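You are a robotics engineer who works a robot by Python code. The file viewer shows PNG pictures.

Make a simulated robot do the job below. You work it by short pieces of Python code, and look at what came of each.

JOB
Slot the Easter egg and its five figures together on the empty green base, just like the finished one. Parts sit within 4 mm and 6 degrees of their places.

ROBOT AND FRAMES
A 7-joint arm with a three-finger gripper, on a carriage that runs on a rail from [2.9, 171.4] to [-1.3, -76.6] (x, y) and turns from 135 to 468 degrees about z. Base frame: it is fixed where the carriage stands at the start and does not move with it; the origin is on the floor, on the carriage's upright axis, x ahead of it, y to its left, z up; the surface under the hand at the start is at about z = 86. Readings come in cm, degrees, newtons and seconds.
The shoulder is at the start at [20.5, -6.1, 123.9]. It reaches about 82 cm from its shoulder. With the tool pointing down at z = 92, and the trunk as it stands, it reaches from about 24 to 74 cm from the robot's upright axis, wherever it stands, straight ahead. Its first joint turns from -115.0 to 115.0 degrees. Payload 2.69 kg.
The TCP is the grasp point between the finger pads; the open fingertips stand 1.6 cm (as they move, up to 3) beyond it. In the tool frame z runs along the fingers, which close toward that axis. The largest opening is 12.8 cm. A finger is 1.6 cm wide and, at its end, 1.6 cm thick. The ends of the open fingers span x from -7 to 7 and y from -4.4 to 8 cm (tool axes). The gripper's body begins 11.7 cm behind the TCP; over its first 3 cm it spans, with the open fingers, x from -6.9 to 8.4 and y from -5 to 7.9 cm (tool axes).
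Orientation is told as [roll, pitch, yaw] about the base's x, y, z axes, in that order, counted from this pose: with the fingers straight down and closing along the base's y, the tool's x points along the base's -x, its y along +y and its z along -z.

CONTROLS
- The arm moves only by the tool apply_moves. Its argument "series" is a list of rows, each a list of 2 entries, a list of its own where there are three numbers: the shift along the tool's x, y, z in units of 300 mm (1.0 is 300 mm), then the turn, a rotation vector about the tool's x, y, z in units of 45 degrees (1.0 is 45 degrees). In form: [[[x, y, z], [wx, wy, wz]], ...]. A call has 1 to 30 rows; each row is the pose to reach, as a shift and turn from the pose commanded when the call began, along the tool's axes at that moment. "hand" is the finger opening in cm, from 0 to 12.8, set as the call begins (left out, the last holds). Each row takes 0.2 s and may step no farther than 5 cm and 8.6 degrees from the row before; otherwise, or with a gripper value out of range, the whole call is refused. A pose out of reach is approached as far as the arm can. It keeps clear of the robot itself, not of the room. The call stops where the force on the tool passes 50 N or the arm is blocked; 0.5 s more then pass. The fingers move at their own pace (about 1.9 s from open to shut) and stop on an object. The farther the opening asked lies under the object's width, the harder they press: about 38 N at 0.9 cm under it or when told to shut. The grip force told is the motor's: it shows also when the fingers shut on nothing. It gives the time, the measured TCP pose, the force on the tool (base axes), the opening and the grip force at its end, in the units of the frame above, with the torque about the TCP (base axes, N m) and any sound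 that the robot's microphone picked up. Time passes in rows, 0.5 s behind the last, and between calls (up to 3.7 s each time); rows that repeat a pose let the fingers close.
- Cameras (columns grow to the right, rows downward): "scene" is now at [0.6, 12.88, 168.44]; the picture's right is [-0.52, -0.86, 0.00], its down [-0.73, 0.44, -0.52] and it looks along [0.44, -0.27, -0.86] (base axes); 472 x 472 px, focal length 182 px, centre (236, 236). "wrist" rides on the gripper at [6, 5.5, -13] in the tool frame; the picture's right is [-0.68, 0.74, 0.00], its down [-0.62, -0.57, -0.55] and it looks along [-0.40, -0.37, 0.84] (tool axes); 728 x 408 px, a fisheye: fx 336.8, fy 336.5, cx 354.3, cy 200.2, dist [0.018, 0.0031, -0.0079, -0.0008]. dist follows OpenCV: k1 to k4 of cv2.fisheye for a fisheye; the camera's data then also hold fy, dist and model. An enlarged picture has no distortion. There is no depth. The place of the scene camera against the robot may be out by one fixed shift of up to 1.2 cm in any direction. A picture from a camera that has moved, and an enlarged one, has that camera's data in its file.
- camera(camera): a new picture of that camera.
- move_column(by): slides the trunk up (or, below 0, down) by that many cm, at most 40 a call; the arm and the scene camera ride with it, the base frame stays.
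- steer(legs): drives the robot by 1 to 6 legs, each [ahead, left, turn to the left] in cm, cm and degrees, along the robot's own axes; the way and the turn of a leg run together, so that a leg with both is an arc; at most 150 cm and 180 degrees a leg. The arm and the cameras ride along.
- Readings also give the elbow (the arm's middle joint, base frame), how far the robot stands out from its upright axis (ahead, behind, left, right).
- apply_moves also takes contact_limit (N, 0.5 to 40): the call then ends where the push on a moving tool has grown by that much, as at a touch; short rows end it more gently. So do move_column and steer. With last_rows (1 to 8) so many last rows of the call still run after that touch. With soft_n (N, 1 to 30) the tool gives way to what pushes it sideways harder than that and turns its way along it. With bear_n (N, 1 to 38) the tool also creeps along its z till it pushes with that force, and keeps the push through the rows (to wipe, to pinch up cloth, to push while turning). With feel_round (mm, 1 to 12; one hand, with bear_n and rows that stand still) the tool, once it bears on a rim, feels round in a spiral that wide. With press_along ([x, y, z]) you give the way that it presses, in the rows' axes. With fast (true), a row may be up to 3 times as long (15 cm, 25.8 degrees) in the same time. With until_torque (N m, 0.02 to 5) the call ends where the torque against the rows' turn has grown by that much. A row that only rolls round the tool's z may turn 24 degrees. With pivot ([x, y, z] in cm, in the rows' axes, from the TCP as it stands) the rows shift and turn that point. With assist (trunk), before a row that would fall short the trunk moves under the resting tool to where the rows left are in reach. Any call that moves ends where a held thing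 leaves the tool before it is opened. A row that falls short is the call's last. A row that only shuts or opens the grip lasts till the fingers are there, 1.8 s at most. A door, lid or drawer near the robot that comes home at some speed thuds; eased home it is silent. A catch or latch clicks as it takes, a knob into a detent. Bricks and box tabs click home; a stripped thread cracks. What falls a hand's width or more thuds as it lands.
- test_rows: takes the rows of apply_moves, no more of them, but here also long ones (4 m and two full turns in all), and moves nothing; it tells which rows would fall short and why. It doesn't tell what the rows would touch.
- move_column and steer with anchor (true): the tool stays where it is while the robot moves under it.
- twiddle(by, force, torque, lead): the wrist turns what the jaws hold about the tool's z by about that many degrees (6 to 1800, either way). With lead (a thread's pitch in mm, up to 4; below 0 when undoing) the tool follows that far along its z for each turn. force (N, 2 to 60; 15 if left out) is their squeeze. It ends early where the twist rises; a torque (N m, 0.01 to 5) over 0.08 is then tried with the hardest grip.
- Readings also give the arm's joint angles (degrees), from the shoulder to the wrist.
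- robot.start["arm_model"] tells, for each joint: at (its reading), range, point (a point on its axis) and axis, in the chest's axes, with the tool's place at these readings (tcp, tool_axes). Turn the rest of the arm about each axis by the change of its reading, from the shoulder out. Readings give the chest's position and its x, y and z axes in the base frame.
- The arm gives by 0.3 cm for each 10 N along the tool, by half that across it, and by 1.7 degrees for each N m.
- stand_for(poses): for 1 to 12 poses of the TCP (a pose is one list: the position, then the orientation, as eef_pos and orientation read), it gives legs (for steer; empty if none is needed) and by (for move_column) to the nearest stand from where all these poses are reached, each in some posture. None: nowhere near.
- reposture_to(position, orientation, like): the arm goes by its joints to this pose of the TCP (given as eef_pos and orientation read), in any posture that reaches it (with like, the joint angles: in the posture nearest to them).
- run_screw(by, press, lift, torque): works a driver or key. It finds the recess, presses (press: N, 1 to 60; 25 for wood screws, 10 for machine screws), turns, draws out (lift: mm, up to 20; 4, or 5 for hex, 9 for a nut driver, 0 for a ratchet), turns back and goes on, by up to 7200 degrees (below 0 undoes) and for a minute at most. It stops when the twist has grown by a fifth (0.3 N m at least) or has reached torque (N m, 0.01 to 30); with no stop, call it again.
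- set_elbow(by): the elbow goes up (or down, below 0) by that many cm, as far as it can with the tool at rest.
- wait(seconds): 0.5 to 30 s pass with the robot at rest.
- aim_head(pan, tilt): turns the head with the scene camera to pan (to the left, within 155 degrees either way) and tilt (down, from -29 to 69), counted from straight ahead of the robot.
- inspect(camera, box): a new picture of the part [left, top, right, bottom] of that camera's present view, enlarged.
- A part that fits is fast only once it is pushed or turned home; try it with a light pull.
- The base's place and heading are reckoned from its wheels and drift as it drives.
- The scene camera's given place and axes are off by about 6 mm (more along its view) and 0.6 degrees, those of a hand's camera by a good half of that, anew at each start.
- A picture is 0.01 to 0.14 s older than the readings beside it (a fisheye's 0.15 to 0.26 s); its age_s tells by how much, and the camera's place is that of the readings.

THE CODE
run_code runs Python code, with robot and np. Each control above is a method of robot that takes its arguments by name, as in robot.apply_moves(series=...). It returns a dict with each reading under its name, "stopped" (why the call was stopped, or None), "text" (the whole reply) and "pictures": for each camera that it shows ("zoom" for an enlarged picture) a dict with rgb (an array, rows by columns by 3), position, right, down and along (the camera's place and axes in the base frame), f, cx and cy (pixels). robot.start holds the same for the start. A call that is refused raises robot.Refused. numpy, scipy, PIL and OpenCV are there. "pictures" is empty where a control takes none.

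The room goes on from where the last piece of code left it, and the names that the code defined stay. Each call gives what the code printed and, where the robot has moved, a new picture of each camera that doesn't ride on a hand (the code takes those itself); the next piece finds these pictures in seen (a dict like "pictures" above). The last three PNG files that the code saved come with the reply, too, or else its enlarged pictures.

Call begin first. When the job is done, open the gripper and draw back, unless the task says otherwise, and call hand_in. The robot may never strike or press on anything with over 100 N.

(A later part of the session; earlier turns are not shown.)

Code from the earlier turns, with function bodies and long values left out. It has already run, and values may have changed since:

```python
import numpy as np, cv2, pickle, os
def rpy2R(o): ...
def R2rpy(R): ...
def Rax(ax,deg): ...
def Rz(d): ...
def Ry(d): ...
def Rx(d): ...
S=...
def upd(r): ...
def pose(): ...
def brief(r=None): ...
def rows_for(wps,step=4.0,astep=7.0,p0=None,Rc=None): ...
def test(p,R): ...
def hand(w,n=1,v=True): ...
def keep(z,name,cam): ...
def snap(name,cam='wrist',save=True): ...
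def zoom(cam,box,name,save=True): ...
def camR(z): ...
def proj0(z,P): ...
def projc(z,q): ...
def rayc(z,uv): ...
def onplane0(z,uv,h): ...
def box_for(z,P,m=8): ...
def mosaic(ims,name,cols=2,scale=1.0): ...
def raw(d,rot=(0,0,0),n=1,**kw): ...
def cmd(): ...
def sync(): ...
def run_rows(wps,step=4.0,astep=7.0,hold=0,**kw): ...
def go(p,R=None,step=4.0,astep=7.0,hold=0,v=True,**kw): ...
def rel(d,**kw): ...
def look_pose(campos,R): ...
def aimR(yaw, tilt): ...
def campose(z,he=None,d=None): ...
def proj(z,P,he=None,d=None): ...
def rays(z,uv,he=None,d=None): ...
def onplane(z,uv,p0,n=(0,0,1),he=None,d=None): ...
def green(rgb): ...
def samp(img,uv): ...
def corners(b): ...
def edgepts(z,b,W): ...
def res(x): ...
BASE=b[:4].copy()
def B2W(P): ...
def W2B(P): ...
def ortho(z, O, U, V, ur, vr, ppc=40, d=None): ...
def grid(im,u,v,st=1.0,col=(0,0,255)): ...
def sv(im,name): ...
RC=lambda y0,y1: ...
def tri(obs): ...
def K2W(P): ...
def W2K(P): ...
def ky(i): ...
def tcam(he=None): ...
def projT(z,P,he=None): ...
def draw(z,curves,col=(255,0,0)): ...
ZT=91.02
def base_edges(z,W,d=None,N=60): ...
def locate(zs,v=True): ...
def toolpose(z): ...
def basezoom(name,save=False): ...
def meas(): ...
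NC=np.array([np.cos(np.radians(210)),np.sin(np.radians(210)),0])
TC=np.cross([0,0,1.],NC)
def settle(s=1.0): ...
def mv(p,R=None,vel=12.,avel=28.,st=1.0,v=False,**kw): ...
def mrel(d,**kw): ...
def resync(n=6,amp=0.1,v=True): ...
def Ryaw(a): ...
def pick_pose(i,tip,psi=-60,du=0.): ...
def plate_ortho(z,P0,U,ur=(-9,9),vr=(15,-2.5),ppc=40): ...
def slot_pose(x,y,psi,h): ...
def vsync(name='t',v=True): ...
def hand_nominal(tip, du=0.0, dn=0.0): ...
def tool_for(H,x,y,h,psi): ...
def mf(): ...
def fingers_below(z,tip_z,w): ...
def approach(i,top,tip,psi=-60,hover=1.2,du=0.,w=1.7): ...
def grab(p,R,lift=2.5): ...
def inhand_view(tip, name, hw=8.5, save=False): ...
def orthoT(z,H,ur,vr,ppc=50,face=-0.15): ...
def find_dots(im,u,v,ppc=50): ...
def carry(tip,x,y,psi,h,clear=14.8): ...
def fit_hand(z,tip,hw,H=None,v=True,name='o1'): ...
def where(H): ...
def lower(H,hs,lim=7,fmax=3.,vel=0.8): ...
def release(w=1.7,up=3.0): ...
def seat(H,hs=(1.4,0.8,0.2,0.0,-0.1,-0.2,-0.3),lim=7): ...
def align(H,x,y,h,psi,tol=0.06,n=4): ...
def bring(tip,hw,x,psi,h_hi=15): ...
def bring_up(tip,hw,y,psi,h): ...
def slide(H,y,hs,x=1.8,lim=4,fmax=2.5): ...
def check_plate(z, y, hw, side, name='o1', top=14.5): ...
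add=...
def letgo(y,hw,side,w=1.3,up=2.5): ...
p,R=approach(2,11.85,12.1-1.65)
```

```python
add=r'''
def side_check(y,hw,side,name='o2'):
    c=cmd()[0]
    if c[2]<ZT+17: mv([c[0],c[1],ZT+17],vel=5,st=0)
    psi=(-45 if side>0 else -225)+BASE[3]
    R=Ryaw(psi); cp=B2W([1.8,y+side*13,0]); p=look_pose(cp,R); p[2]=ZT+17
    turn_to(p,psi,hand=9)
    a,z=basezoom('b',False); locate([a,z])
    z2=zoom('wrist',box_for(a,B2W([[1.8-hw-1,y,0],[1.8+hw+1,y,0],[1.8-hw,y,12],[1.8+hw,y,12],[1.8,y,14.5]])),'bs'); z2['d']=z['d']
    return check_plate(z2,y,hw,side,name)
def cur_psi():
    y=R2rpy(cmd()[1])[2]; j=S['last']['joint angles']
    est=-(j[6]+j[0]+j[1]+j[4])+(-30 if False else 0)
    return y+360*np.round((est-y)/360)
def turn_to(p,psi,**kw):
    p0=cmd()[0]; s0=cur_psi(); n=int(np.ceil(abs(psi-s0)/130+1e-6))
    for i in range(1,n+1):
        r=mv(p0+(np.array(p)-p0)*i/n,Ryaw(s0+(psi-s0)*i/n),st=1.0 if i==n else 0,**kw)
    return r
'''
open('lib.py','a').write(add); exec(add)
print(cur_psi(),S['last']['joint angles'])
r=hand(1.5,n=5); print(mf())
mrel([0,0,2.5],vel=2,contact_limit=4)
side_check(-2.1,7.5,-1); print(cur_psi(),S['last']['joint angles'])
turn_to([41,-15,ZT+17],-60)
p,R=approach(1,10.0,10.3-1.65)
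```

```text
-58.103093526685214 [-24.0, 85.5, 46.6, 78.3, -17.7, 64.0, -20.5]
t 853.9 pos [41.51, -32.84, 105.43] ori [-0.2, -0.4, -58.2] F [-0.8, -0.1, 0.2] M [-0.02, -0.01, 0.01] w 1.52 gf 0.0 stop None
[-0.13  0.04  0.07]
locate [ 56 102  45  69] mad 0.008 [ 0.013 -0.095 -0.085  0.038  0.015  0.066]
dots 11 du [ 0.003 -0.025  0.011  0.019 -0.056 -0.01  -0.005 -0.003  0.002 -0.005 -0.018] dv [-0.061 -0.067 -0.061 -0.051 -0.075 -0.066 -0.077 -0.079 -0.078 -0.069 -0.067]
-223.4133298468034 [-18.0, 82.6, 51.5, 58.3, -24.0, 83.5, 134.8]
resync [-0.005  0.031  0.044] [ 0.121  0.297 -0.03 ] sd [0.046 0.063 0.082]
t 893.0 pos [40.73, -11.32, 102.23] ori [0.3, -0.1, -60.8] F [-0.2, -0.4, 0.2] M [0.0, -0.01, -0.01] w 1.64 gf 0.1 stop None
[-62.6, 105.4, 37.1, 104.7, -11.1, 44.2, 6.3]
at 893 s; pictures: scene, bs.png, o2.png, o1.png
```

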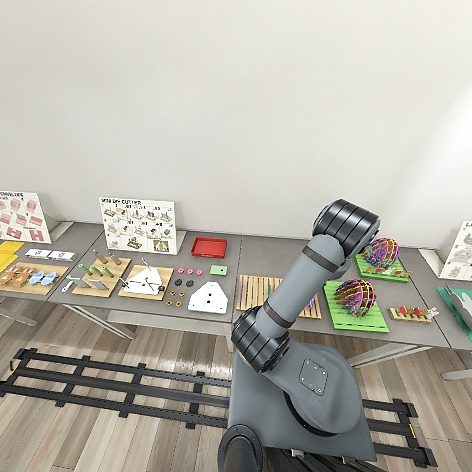

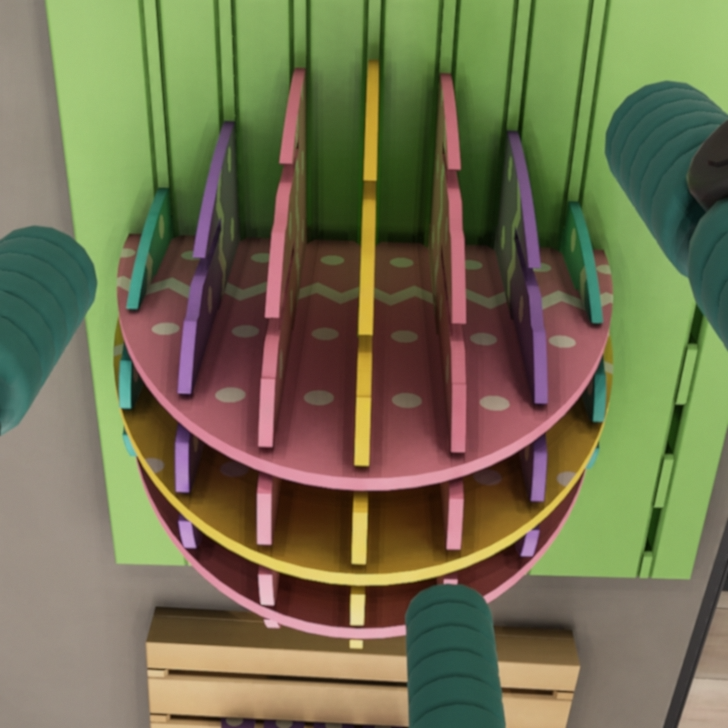

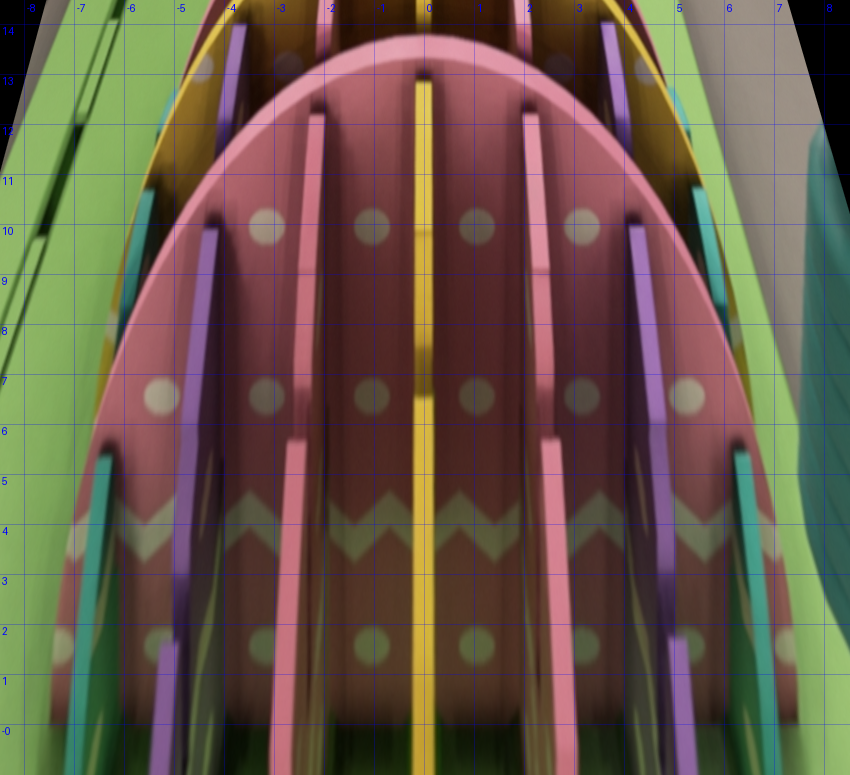

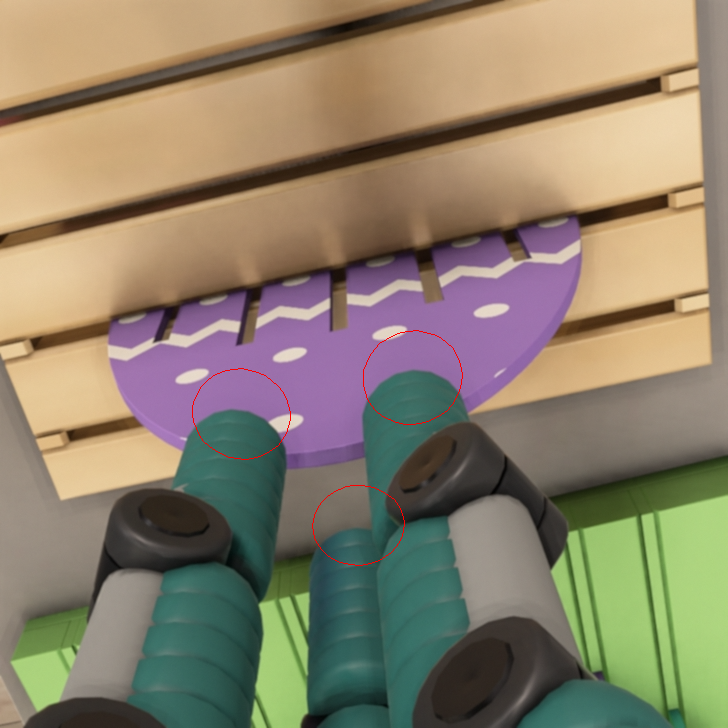

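```python
if grab(p,R):
    H,ok=bring_up(10.3,5.8,-4.2,-60,12.6)
    if ok:
        ok=slide(H,-4.2,[11.4,10.6,9.2,7.8,6.6,5.6,4.6,3.6,2.75])
        z=inhand_view(10.3,'i3',7.4,True)
```

```text
t 896.3 pos [40.67, -11.32, 99.6] ori [0.3, -0.1, -60.8] F [-0.4, 0.1, -1.0] M [-0.05, -0.01, 0.0] w 1.64 gf 0.1 stop None
t 897.9 pos [40.67, -11.31, 99.59] ori [0.3, 0.0, -60.8] F [-0.4, 0.4, -0.5] M [0.02, -0.01, 0.01] w 0.72 gf 38.3 stop None
[ 0.05  0.09 -0.02]
t 901.5 pos [40.64, -11.33, 102.12] ori [0.3, -0.1, -60.8] F [0.4, 0.3, -0.1] M [0.01, 0.02, 0.01] w 0.72 gf 38.0 stop None
[-0.2   0.22 -0.31]
t 910.4 pos [41.52, -35.13, 117.22] ori [0.0, -0.2, -58.3] F [-0.3, -0.7, -0.5] M [0.02, 0.03, 0.02] w 0.72 gf 37.5 stop None
in hand: dots 10 cost 2.3 [-0.021  0.061  0.083 -0.238 -0.283  0.074] foot shift [0.033 0.015 0.083]
locate [ 12  83   9 111] mad 0.009 [ 0.109  0.124 -0.129  0.05  -0.042 -0.099]
vis err [-0.047 -0.083 -0.16 ] [-0.087 -0.212  0.092]
  at [ 1.772 -4.114 12.675] tilt [ 0.088 -0.139 -0.348]
  at [ 1.802 -4.257 12.556] tilt [ 0.07  -0.126  0.162]
True [-17.4, 80.2, 40.7, 65.8, -25.3, 87.2, -30.0]
  h 11.4 at [ 1.73  -4.22  11.374] [ 0.087 -0.154  0.165] F [-0.13 -0.12 -0.18] [-0.02, 0.01, -0.01]
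  h 10.6 at [ 1.9   -4.182 10.636] [ 0.121 -0.109  0.161] F [-0.02 -0.13 -0.33] [0.03, -0.02, -0.02]
  h 9.2 at [ 1.72  -4.183  9.221] [ 0.004 -0.115  0.166] F [-0.08 -0.24 -0.21] [0.02, 0.01, -0.02]
  h 7.8 at [ 1.779 -4.179  7.802] [ 0.036 -0.165  0.158] F [ 0.07 -0.08 -0.14] [0.01, 0.02, -0.02]
  h 6.6 at [ 1.843 -4.224  6.622] [ 0.059 -0.143  0.157] F [ 0.17  0.09 -0.12] [0.0, 0.0, -0.03]
  h 5.6 at [ 1.819 -4.219  5.555] [ 0.057 -0.142  0.155] F [ 0.11 -0.01 -0.34] [0.03, -0.03, 0.0]
  h 4.6 at [ 1.763 -4.2    4.592] [ 0.053 -0.153  0.151] F [-0.15  0.07 -0.11] [-0.01, 0.04, 0.02]
  h 3.6 at [ 1.832 -4.212  3.662] [ 0.071 -0.149  0.149] F [ 0.07  0.02 -0.58] [-0.03, 0.01, 0.0]
  h 2.75 at [ 1.804 -4.221  2.712] [-0.029 -0.134  0.161] F [ 0.11 -0.49 -0.31] [-0.03, 0.0, 0.0]
at 941 s; pictures: scene, o1.png, i2.png, i3.png
```

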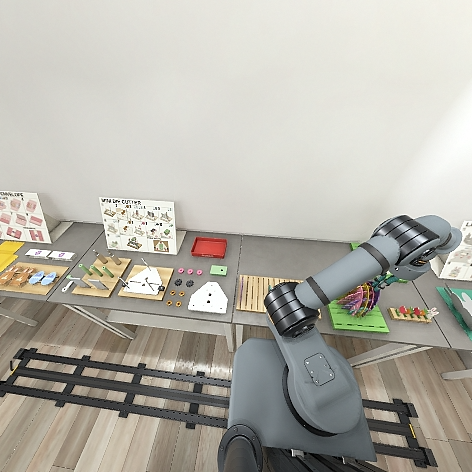

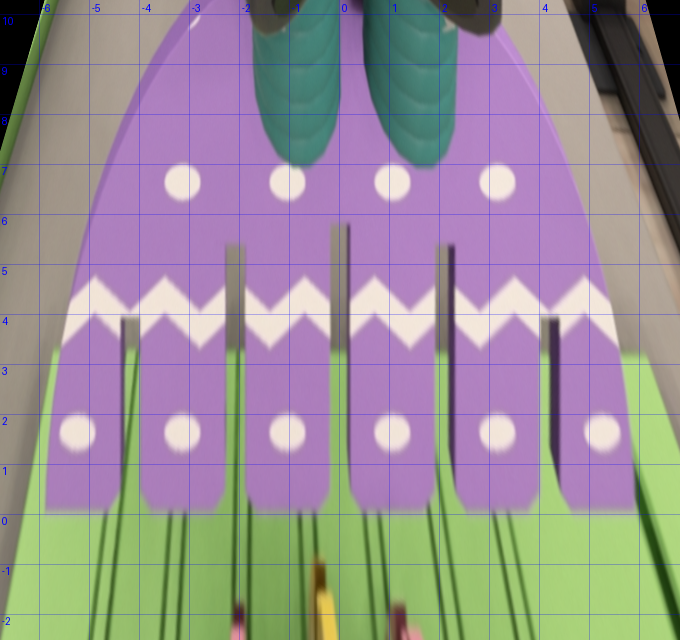

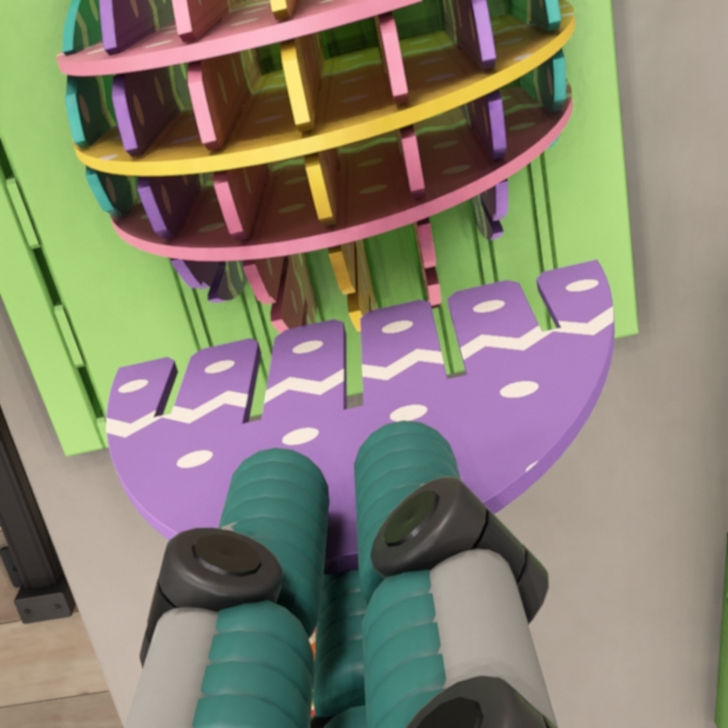

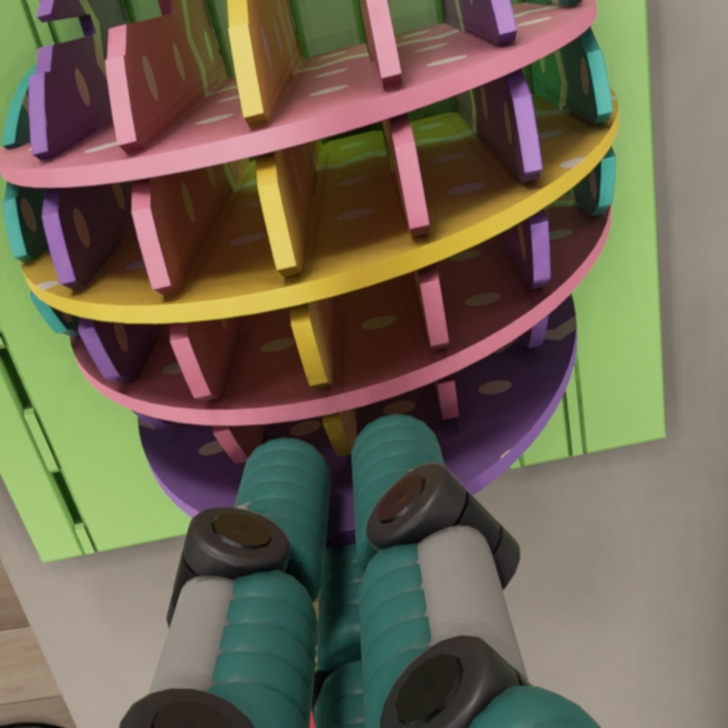

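```python
r=hand(1.25,n=5); print(mf())
r=mrel([0,0,2.5],vel=1.5,contact_limit=4)
side_check(-4.2,5.8,-1); print(cur_psi(),S['last']['joint angles'])
turn_to([41,-15,ZT+17],-60)
p,R=approach(13,10.0,10.3-1.65)
```

```text
t 942.9 pos [41.49, -35.04, 103.95] ori [0.1, -0.1, -58.2] F [-0.2, -0.1, 0.3] M [-0.02, 0.02, -0.02] w 1.23 gf 0.1 stop None
[ 0.02  0.08 -0.01]
locate [ 76 101  40  68] mad 0.010 [ 0.045 -0.04  -0.16   0.036  0.049 -0.132]
dots 12 du [-0.015 -0.023 -0.006 -0.008  0.009 -0.022 -0.014 -0.03  -0.025 -0.001 -0.032 -0.001] dv [-0.001 -0.017  0.029  0.012 -0.007 -0.031  0.083  0.047  0.023  0.001 -0.027 -0.014]
-223.41332984680346 [-17.9, 83.5, 56.8, 44.4, -28.6, 94.2, 129.5]
resync [-0.086  0.011 -0.098] [-0.072 -0.212  0.287] sd [0.076 0.083 0.088]
t 987.0 pos [41.05, 19.75, 102.28] ori [-0.3, 0.0, -61.0] F [-0.5, 0.7, 0.5] M [-0.02, 0.04, 0.02] w 1.69 gf 0.1 stop None
[-99.1, 92.5, 37.9, 102.3, -12.3, 46.6, 55.6]
at 987 s; pictures: scene, bs.png, o2.png, o1.png
```

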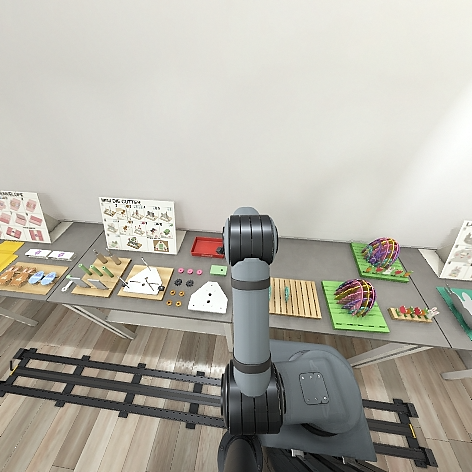

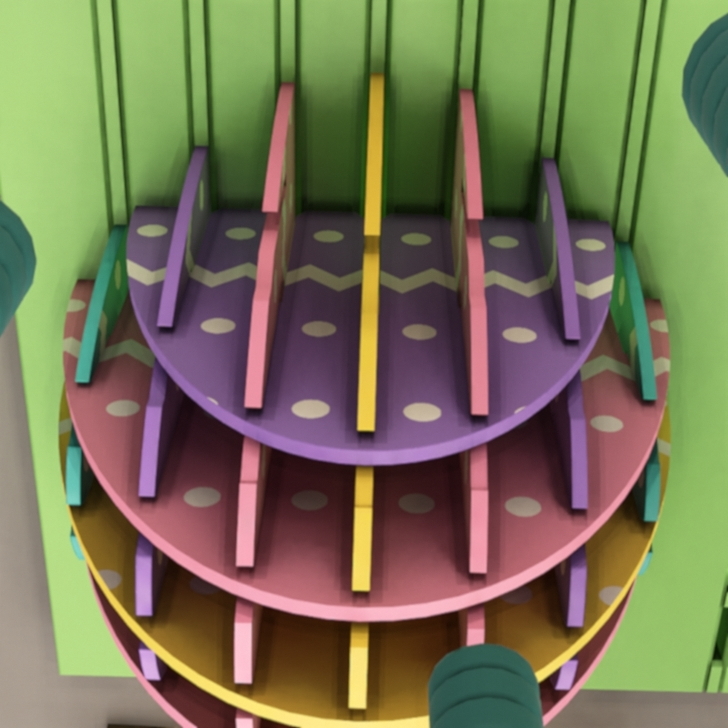

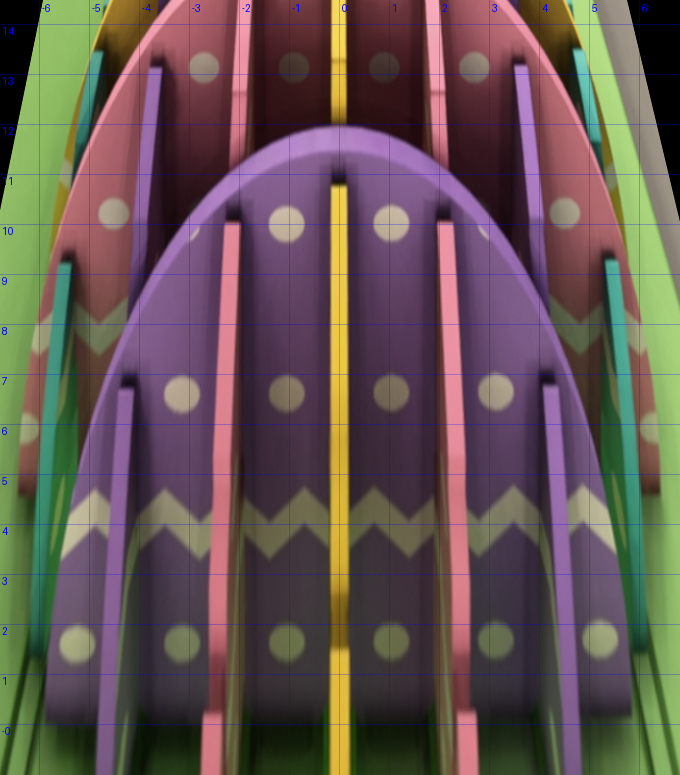

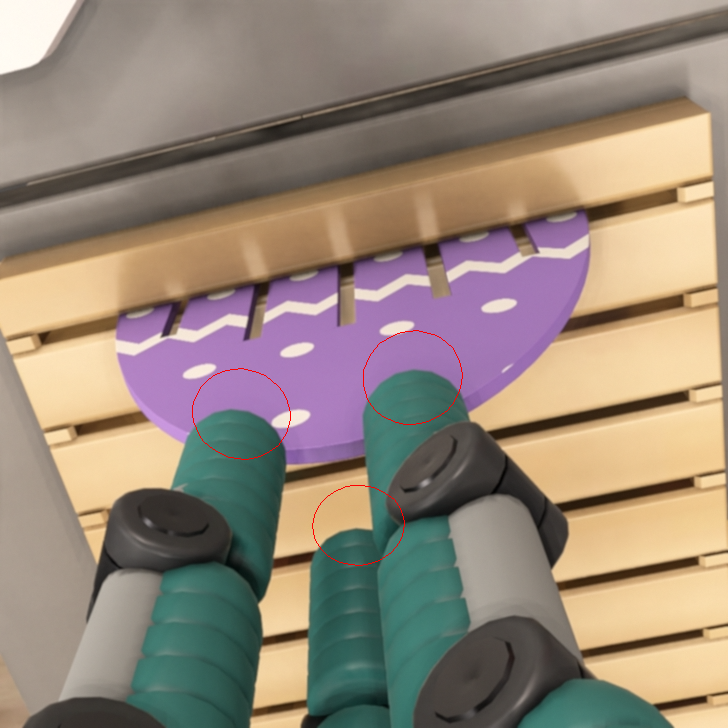

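```python
mrel([0,0,5],vel=4)
print(S['last']['elbow'])
r=upd(robot.set_elbow(by=5)); print(r['text'])
settle(); print(pose()[0]-S['cp'])
```

```text
[21.87, 17.46, 148.23]
t: 992.1
eef_pos: [41.06, 19.88, 107.3]
orientation: [0.0, 0.2, -60.9]
contact_force: [-0.4, 0.4, -0.8]
moment: [-0.01, 0.02, 0.0]
grip_width: 1.69
gripper_force: 0.0
joint angles: [-56.6, 42.7, 15.0, 128.9, -10.5, 42.0, 63.7]
elbow: [25.07, 15.82, 151.87]
trunk travel left (down, up): [-86.8, 12.2]
robot x, y, heading: [0.05, -0.24, -0.1]
stands out: [48.1, 21.8, 192.6, 97.8]
chest position: [0.11, 0.02, 125.22]
chest axes: [[1.0, 0.0, 0.0004], [0.0, 1.0, -0.0002], [-0.0004, 0.0002, 1.0]]
head pan, tilt: [5.0, 47.9]
[-0.061  0.072 -0.02 ]
at 993 s; pictures: scene
```

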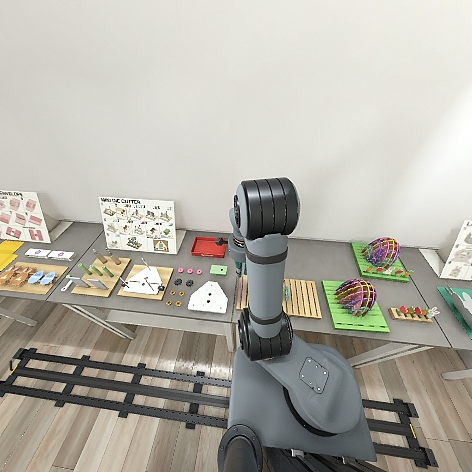

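```python
add=r'''
def carry(tip,x,y,psi,h,clear=14.8):
    c=cmd()[0]; zs=ZT+clear+1.6+tip
    mv([c[0],c[1],zs],vel=7,st=0)
    p,R=tool_for(hand_nominal(tip),x,y,h,psi)
    turn_to([p[0],p[1],max(zs,p[2])],psi+BASE[3])
    return mv(p,R,vel=5,v=True)
'''
open('lib.py','a').write(add); exec(add)
p,R=approach(13,10.0,10.3-1.65)
if grab(p,R):
    H,ok=bring_up(10.3,5.8,4.2,-240,12.6)
```

```text
resync [ 0.021 -0.105  0.034] [-0.136  0.039 -0.23 ] sd [0.082 0.076 0.055]
t 1008.3 pos [41.23, 19.79, 102.2] ori [-0.1, 0.0, -60.6] F [0.7, -0.2, -0.2] M [0.01, 0.01, -0.03] w 1.69 gf 0.1 stop None
[-58.1, 44.4, 24.0, 131.7, -7.1, 28.2, 67.1]
t 1011.8 pos [41.08, 19.89, 99.62] ori [-0.1, 0.0, -60.6] F [-0.4, -0.6, -1.7] M [0.02, 0.02, 0.02] w 1.69 gf 0.1 stop None
t 1013.4 pos [41.07, 19.89, 99.61] ori [0.0, 0.0, -60.8] F [0.5, 0.1, 0.3] M [-0.01, -0.01, -0.06] w 0.73 gf 37.7 stop None
[0.17 0.1  0.06]
t 1016.7 pos [41.25, 20.04, 102.06] ori [-0.1, 0.0, -60.6] F [1.1, 0.5, 0.9] M [0.03, -0.02, 0.02] w 0.71 gf 37.6 stop None
[-0.06 -0.2  -0.06]
t 1032.9 pos [41.55, -27.33, 117.21] ori [0.2, 0.0, 121.8] F [-0.4, 0.6, -0.4] M [0.03, -0.03, 0.02] w 0.71 gf 38.1 stop None
in hand: dots 10 cost 2.4 [-0.17   0.064  0.105 -0.616  0.014  0.152] foot shift [-0.172 -0.055  0.106]
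locate [ 0 95 28 84] mad 0.011 [-0.019 -0.028 -0.01  -0.025  0.011  0.026]
vis err [ 0.041 -0.049 -0.168] [-0.131  0.094  0.282]
  at [ 1.934  4.234 12.633] tilt [-0.272 -0.127 -0.071]
  at [ 1.784  4.194 12.584] tilt [-0.352 -0.133 -0.09 ]
True [-12.3, 69.5, 24.0, 94.8, -19.4, 72.7, 160.9]
at 1039 s; pictures: scene, o1.png, i2.png
```

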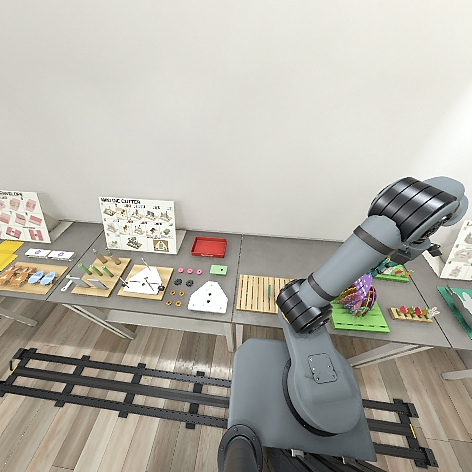

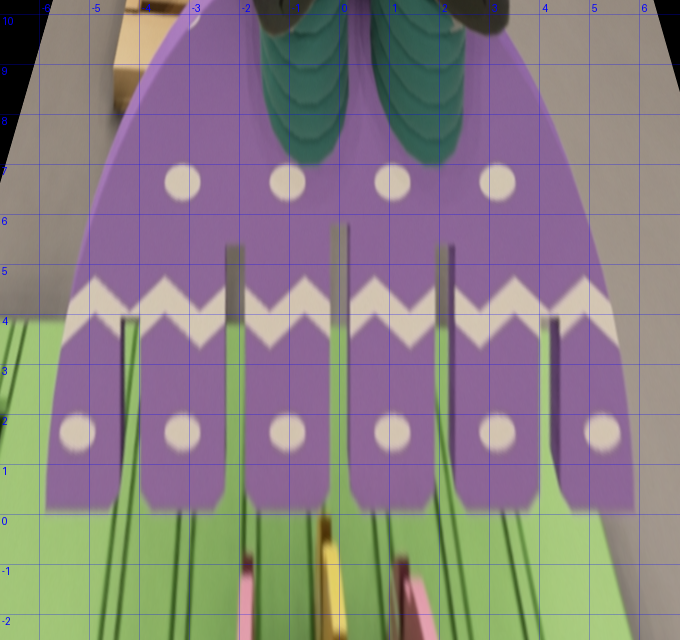

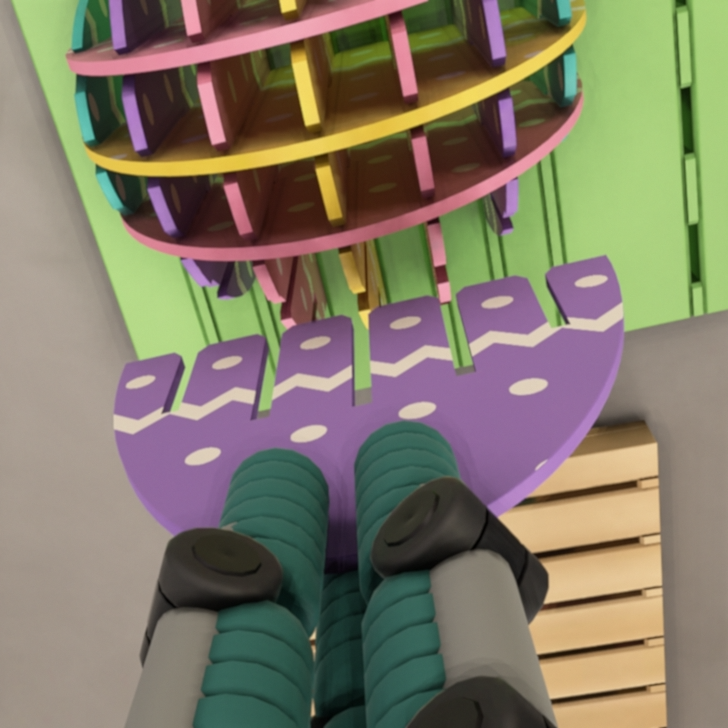

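```python
t=test(cmd()[0]+[0,0,-13],cmd()[1]); print(t)
if 'every row' in t:
    ok=slide(H,4.2,[11.4,10.6,9.2,7.8,6.6,5.6,4.6,3.6,2.8]); print(S['last']['joint angles'])
    z=inhand_view(10.3,'i3',7.4,True)
```

```text
every row is in reach
  h 11.4 at [ 1.815  4.172 11.399] [-0.308 -0.09  -0.08 ] F [-0.04 -0.05 -0.48] [0.04, -0.02, 0.01]
  h 10.6 at [ 1.818  4.163 10.622] [-0.313 -0.117 -0.083] F [-0.24  0.01 -0.24] [0.02, 0.0, 0.0]
  h 9.2 at [1.734 4.201 9.181] [-0.315 -0.093 -0.091] F [ 0.09 -0.08 -0.2 ] [0.01, 0.0, 0.01]
  h 7.8 at [1.834 4.218 7.884] [-0.27  -0.113 -0.064] F [-0.07 -0.03 -0.23] [-0.03, 0.01, -0.02]
  h 6.6 at [1.779 4.231 6.575] [-0.319 -0.117 -0.093] F [-0.1  -0.02 -0.38] [-0.01, 0.01, -0.02]
  h 5.6 at [1.757 4.19  5.609] [-0.302 -0.165 -0.074] F [0.1  0.26 0.01] [0.01, -0.02, -0.02]
  h 4.6 at [1.794 4.163 4.572] [-0.387 -0.088 -0.083] F [-0.04 -0.12 -0.17] [-0.01, 0.0, 0.02]
  h 3.6 at [1.838 4.151 3.582] [-0.307 -0.119 -0.081] F [-0.14  0.   -0.31] [0.06, 0.02, 0.02]
  h 2.8 at [1.838 4.204 2.889] [-0.273 -0.103 -0.06 ] F [-0.35 -0.18 -0.2 ] [0.06, -0.03, 0.0]
[-17.1, 74.8, 35.6, 100.5, -12.7, 51.8, 166.6]
at 1063 s; pictures: scene, i3.png
```

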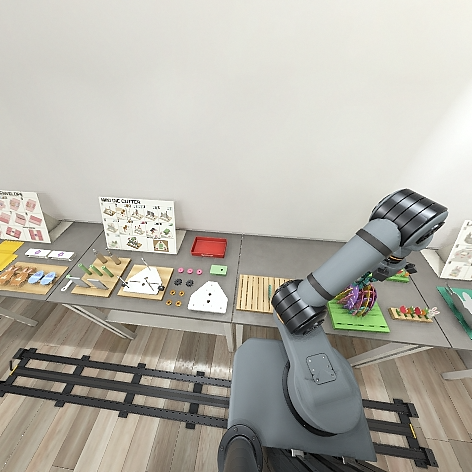

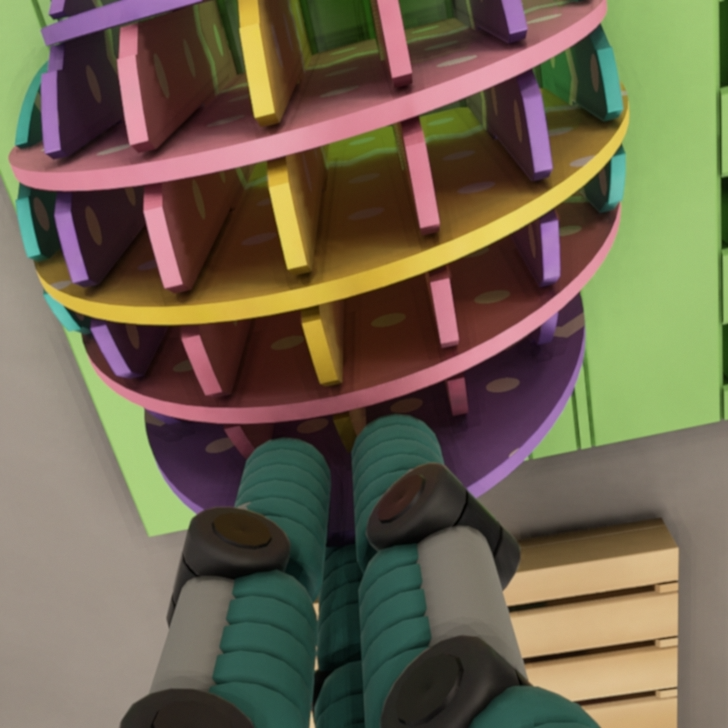

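```python
r=hand(1.25,n=5); print(mf())
r=mrel([0,0,2.5],vel=1.5,contact_limit=4)
side_check(4.2,5.8,1); print(cur_psi(),S['last']['joint angles'])
p,R=approach(5,6.25,6.55-1.65)
```

```text
t 1064.6 pos [41.63, -27.3, 104.12] ori [-0.7, -0.5, 121.3] F [-0.4, -0.7, 0.0] M [0.0, 0.01, -0.01] w 1.26 gf 0.1 stop None
[-0.17  0.    0.21]
locate [38 91 83 80] mad 0.010 [-0.012  0.099 -0.093 -0.05   0.067  0.006]
dots 11 du [-0.032 -0.034 -0.026 -0.022 -0.036 -0.041 -0.02  -0.004 -0.014 -0.012 -0.027] dv [0.054 0.049 0.06  0.059 0.058 0.056 0.081 0.072 0.074 0.068 0.058]
-43.413329846803485 [-6.3, 56.1, 19.4, 118.6, -12.8, 49.1, -19.1]
resync [-0.011 -0.076 -0.082] [-0.095 -0.034  0.07 ] sd [0.069 0.065 0.084]
t 1100.5 pos [40.75, -0.92, 98.45] ori [0.0, -0.1, -60.7] F [-0.7, 0.1, 0.2] M [-0.01, 0.01, -0.01] w 1.71 gf 0.1 stop None
[-43.9, 70.4, 29.6, 136.5, -4.5, 16.0, 30.6]
at 1100 s; pictures: scene, bs.png, o2.png, o1.png
```

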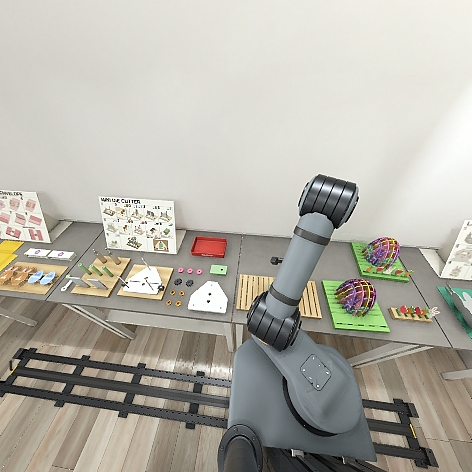

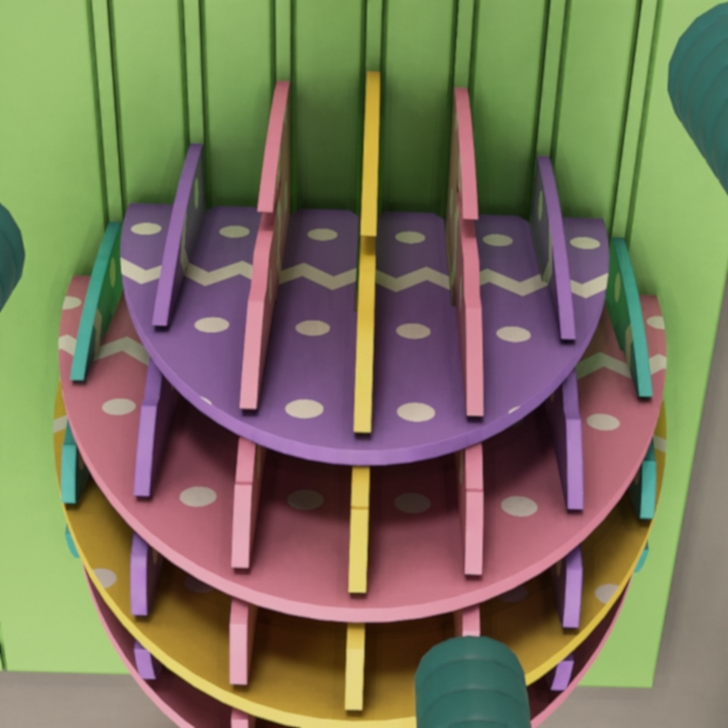

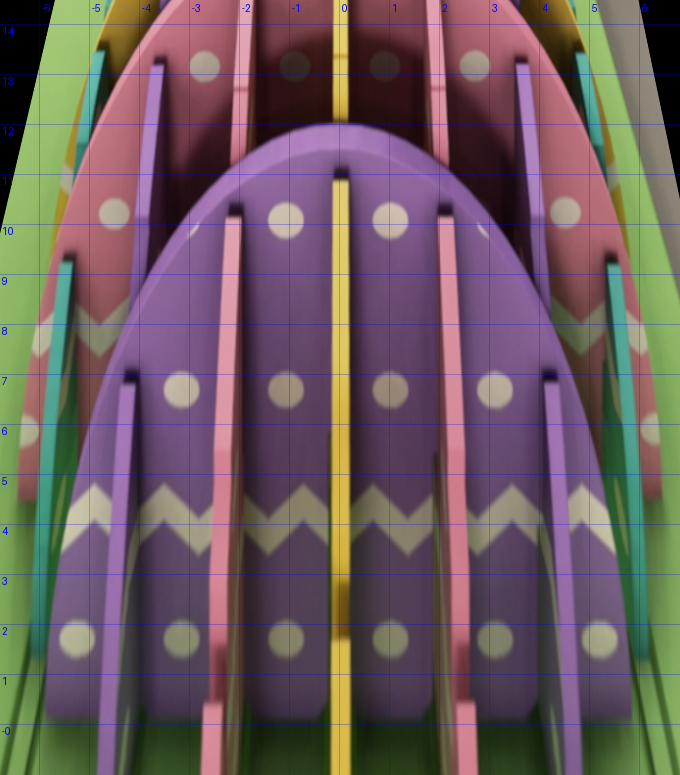

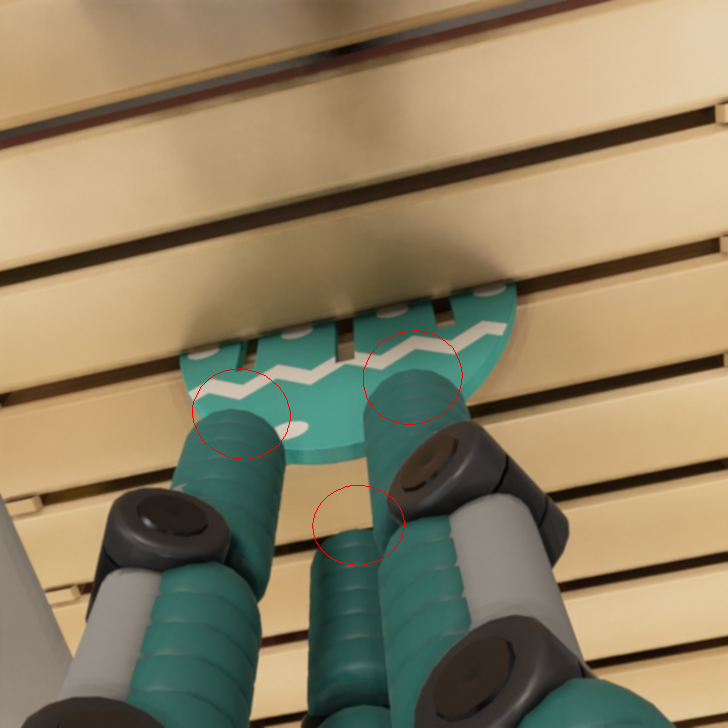

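```python
if grab(p,R):
    H,ok=bring_up(6.55,3.8,-6.3,-60,9.0)
```

```text
t 1103.8 pos [40.92, -0.94, 95.9] ori [0.0, -0.1, -60.7] F [-0.2, 0.1, 0.8] M [0.03, -0.03, -0.03] w 1.71 gf 0.0 stop None
t 1105.4 pos [40.92, -0.92, 95.89] ori [0.0, -0.1, -60.7] F [0.4, -0.4, 0.0] M [0.06, 0.0, -0.04] w 0.78 gf 38.0 stop None
[-0.11  0.51 -0.06]
t 1108.9 pos [40.86, -1.05, 98.51] ori [0.0, -0.1, -60.7] F [0.5, -0.3, 0.3] M [0.01, 0.03, -0.01] w 0.73 gf 38.2 stop None
[-0.19 -0.13 -0.46]
t 1120.1 pos [41.55, -37.2, 113.73] ori [-0.2, -0.1, -58.6] F [0.0, 0.4, 0.5] M [0.03, 0.04, -0.01] w 0.73 gf 37.8 stop None
in hand: dots 4 cost 0.1 [-0.059  0.006  0.022  0.387  0.004  0.093] foot shift [-0.059  0.055  0.022]
locate [120  77   0 102] mad 0.010 [-0.041 -0.01  -0.112  0.037 -0.005 -0.057]
vis err [-0.144  0.006  0.061] [-0.1   -0.111 -0.167]
  at [ 1.959 -6.26   8.968] tilt [-0.017 -0.027 -0.072]
  at [ 1.702 -6.356  9.092] tilt [-0.041 -0.009 -0.054]
  at [ 1.783 -6.243  8.982] tilt [-0.079 -0.02  -0.059]
True [4.3, 56.9, 38.2, 88.3, -16.9, 63.1, -19.8]
at 1131 s; pictures: scene, o1.png, i2.png
```

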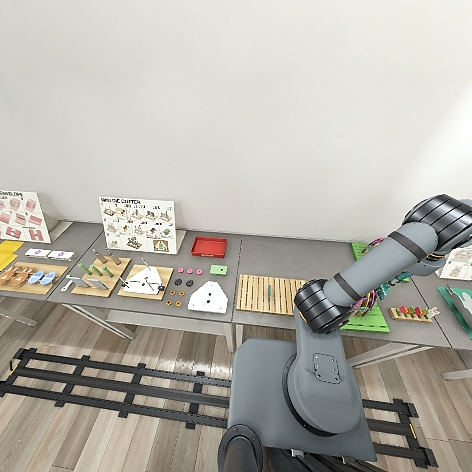

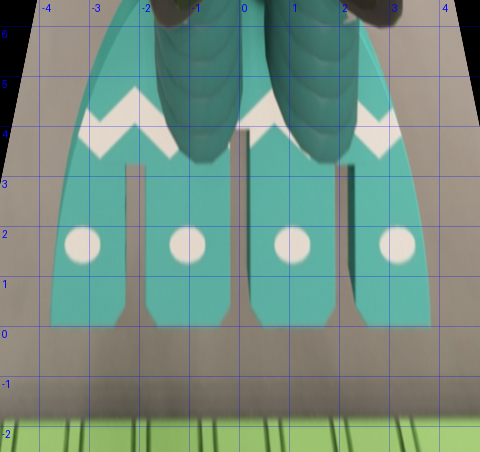

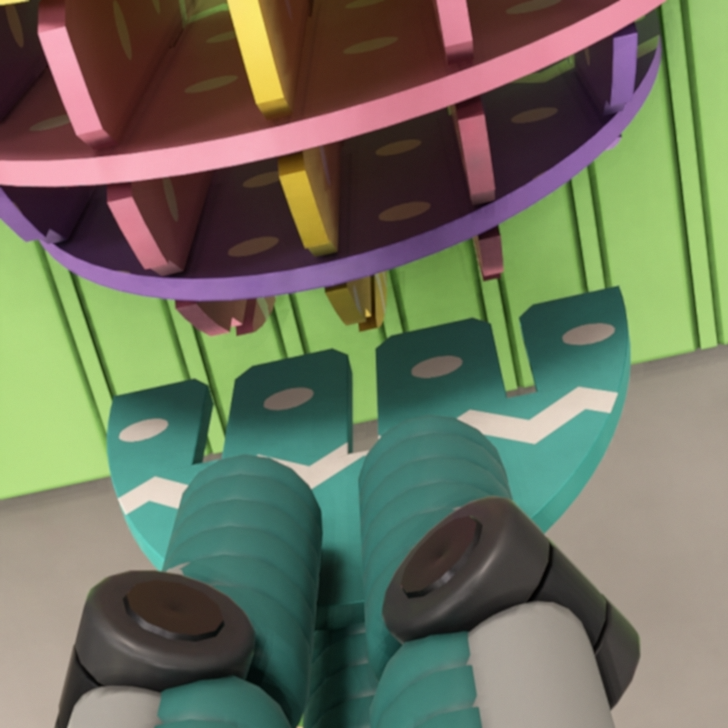

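```python
ok=slide(H,-6.3,[7.7,6.8,5.8,4.8,4.2,3.8,3.45],lim=3.5,fmax=2)
z=inhand_view(6.55,'i3',5,True)
```

```text
h 7.7 at [ 1.754 -6.303  7.657] [ 0.06  -0.032 -0.079] F [ 0.24 -0.19 -0.23] [0.0, -0.01, -0.01]
  h 6.8 at [ 1.756 -6.319  6.841] [-0.03  -0.063 -0.067] F [0.02 0.14 0.15] [0.01, -0.02, 0.03]
  h 5.8 at [ 1.795 -6.367  5.756] [-0.016 -0.013 -0.065] F [ 0.02  0.31 -0.11] [-0.01, 0.02, -0.01]
  h 4.8 at [ 1.788 -6.31   4.866] [-0.01  -0.033 -0.063] F [ 0.01 -0.04  0.02] [0.0, -0.03, 0.0]
  h 4.2 at [ 1.85  -6.296  4.141] [-0.022 -0.009 -0.065] F [-0.06 -0.21 -0.01] [0.02, -0.01, -0.03]
  h 3.8 at [ 1.755 -6.328  3.848] [ 0.023 -0.039 -0.078] F [ 0.14  0.07 -0.22] [-0.01, -0.01, -0.03]
  h 3.45 at [ 1.741 -6.324  3.394] [-0.037 -0.056 -0.071] F [-0.19 -0.09  0.17] [-0.04, 0.02, -0.01]
at 1148 s; pictures: scene, i3.png
```

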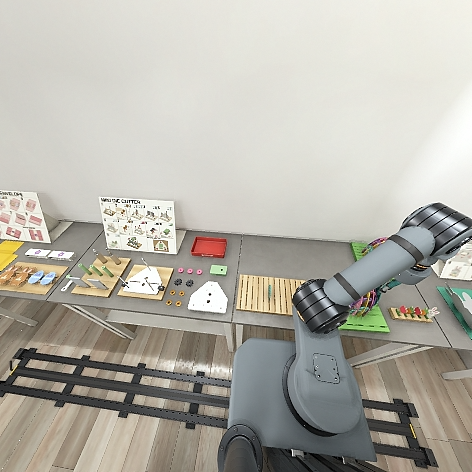

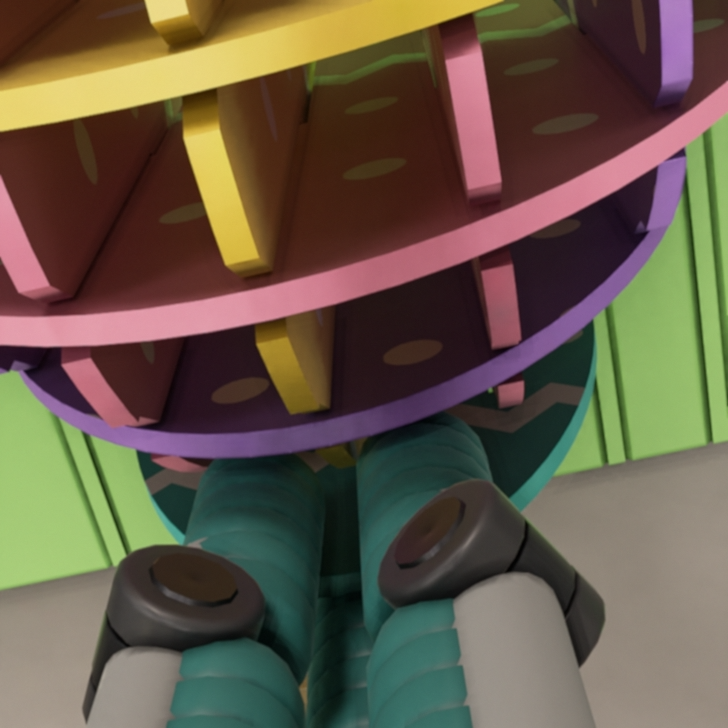

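```python
ok=slide(H,-6.3,[3.1],lim=3.5,fmax=2)
r=hand(1.17,n=6); print(mf())
z=inhand_view(6.55,'i3',5,True)
r=mrel([0,-0.05,2.5],vel=1.2,contact_limit=4,v=True)
if not r['stopped']:
    side_check(-6.3,3.8,-1); print(cur_psi(),S['last']['joint angles'])
```

```text
h 3.1 at [ 1.853 -6.229  3.133] [-0.018  0.032 -0.056] F [-0.2  -0.55  0.17] [-0.01, -0.03, 0.03]
t 1151.3 pos [41.59, -37.11, 100.67] ori [0.3, 0.4, -58.6] F [-0.1, 0.0, -0.1] M [0.02, 0.03, -0.01] w 1.12 gf 0.0 stop None
[-0.1  -0.07  0.1 ]
t 1155.8 pos [41.63, -37.17, 103.13] ori [0.3, 0.4, -58.6] F [-0.1, 0.4, 0.1] M [-0.01, 0.02, 0.01] w 1.12 gf 0.1 stop None
locate [ 89 102  35  72] mad 0.011 [ 0.05  -0.13  -0.095  0.013  0.022 -0.032]
dots 4 du [0.02  0.021 0.016 0.037] dv [ 0.001 -0.024  0.151  0.117]
-223.41332984680355 [-0.6, 65.9, 49.6, 62.1, -23.1, 81.1, 134.9]
at 1168 s; pictures: scene, i3.png, bs.png, o2.png
```

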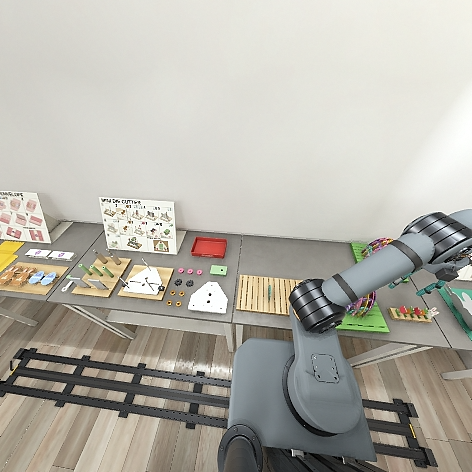

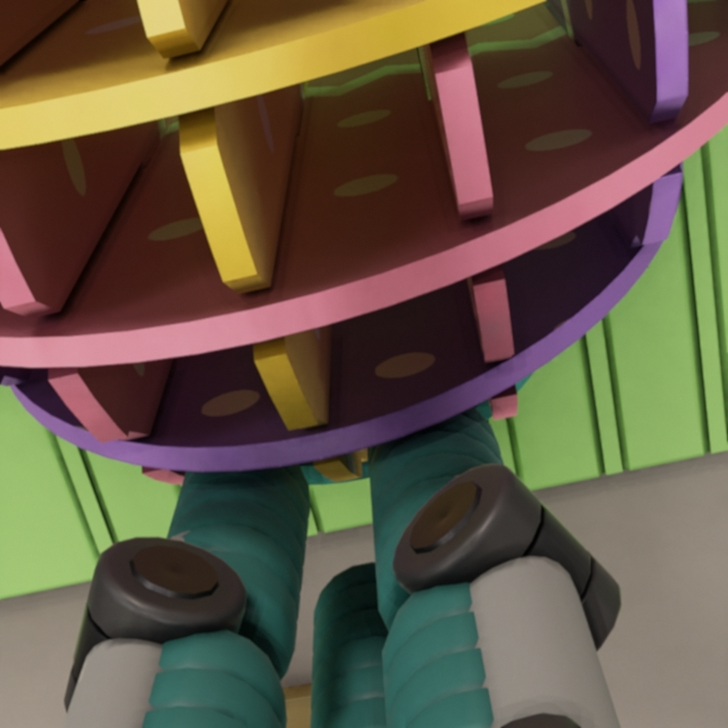

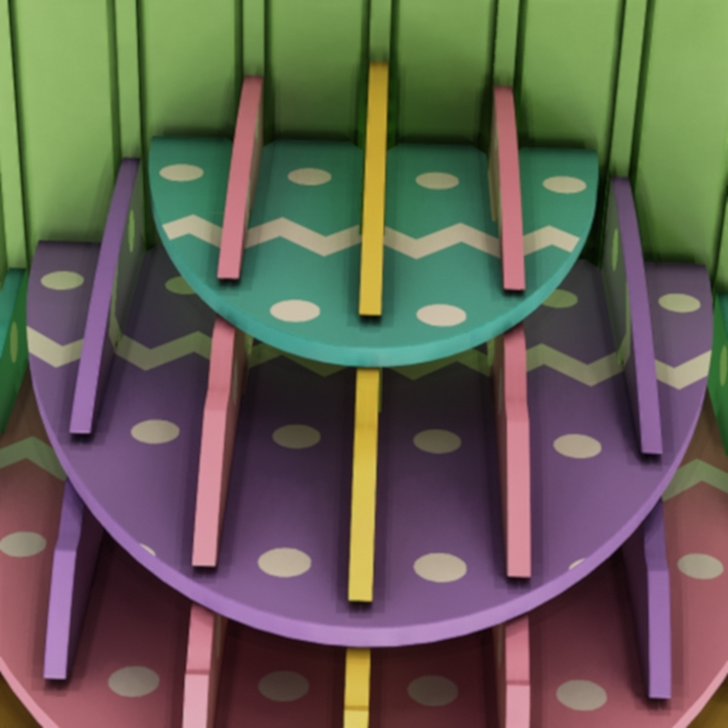

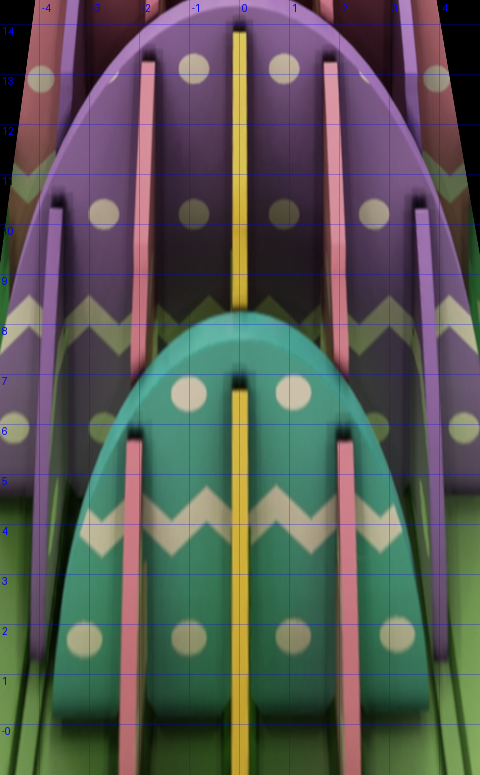

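```python
src=open('lib.py').read()
import re
def getdef(name):
    m=[x for x in re.finditer(r'^def '+name+r'\(.*?(?=^\S)',src+'\n#',re.S|re.M)]
    return m[-1].group(0)
add='FACE=-0.15\n'
add+=getdef('inhand_view').replace('dn=-0.15','dn=FACE')
add+=getdef('orthoT').replace('face=-0.15','face=None').replace('o,A=H;','face=FACE; o,A=H;')
add+=getdef('fit_hand').replace('np.full(len(D),-0.15)','np.full(len(D),FACE)')
add+='''def single(k):
    global NC,TC,FACE
    a=np.radians({'A':90,'B':-30,'C':210}[k]); NC=np.array([np.cos(a),np.sin(a),0]); TC=np.cross([0,0,1.],NC); FACE=0.15 if k!='C' else -0.15
'''
open('lib.py','a').write(add); exec(add)
single('A')
turn_to([41,-15,ZT+17],-60)
p,R=approach(8,6.25,6.55-1.65,psi=0)
```

```text
resync [ 0.124 -0.033 -0.025] [ 0.1    0.015 -0.03 ] sd [0.074 0.038 0.075]
t 1197.9 pos [40.9, 6.28, 98.36] ori [0.1, 0.0, -0.8] F [-0.1, -0.6, 0.3] M [0.0, -0.02, 0.0] w 1.69 gf 0.1 stop None
[-58.6, 73.7, 31.3, 132.6, -4.4, 18.9, -19.3]
at 1198 s; pictures: scene, o1.png
```

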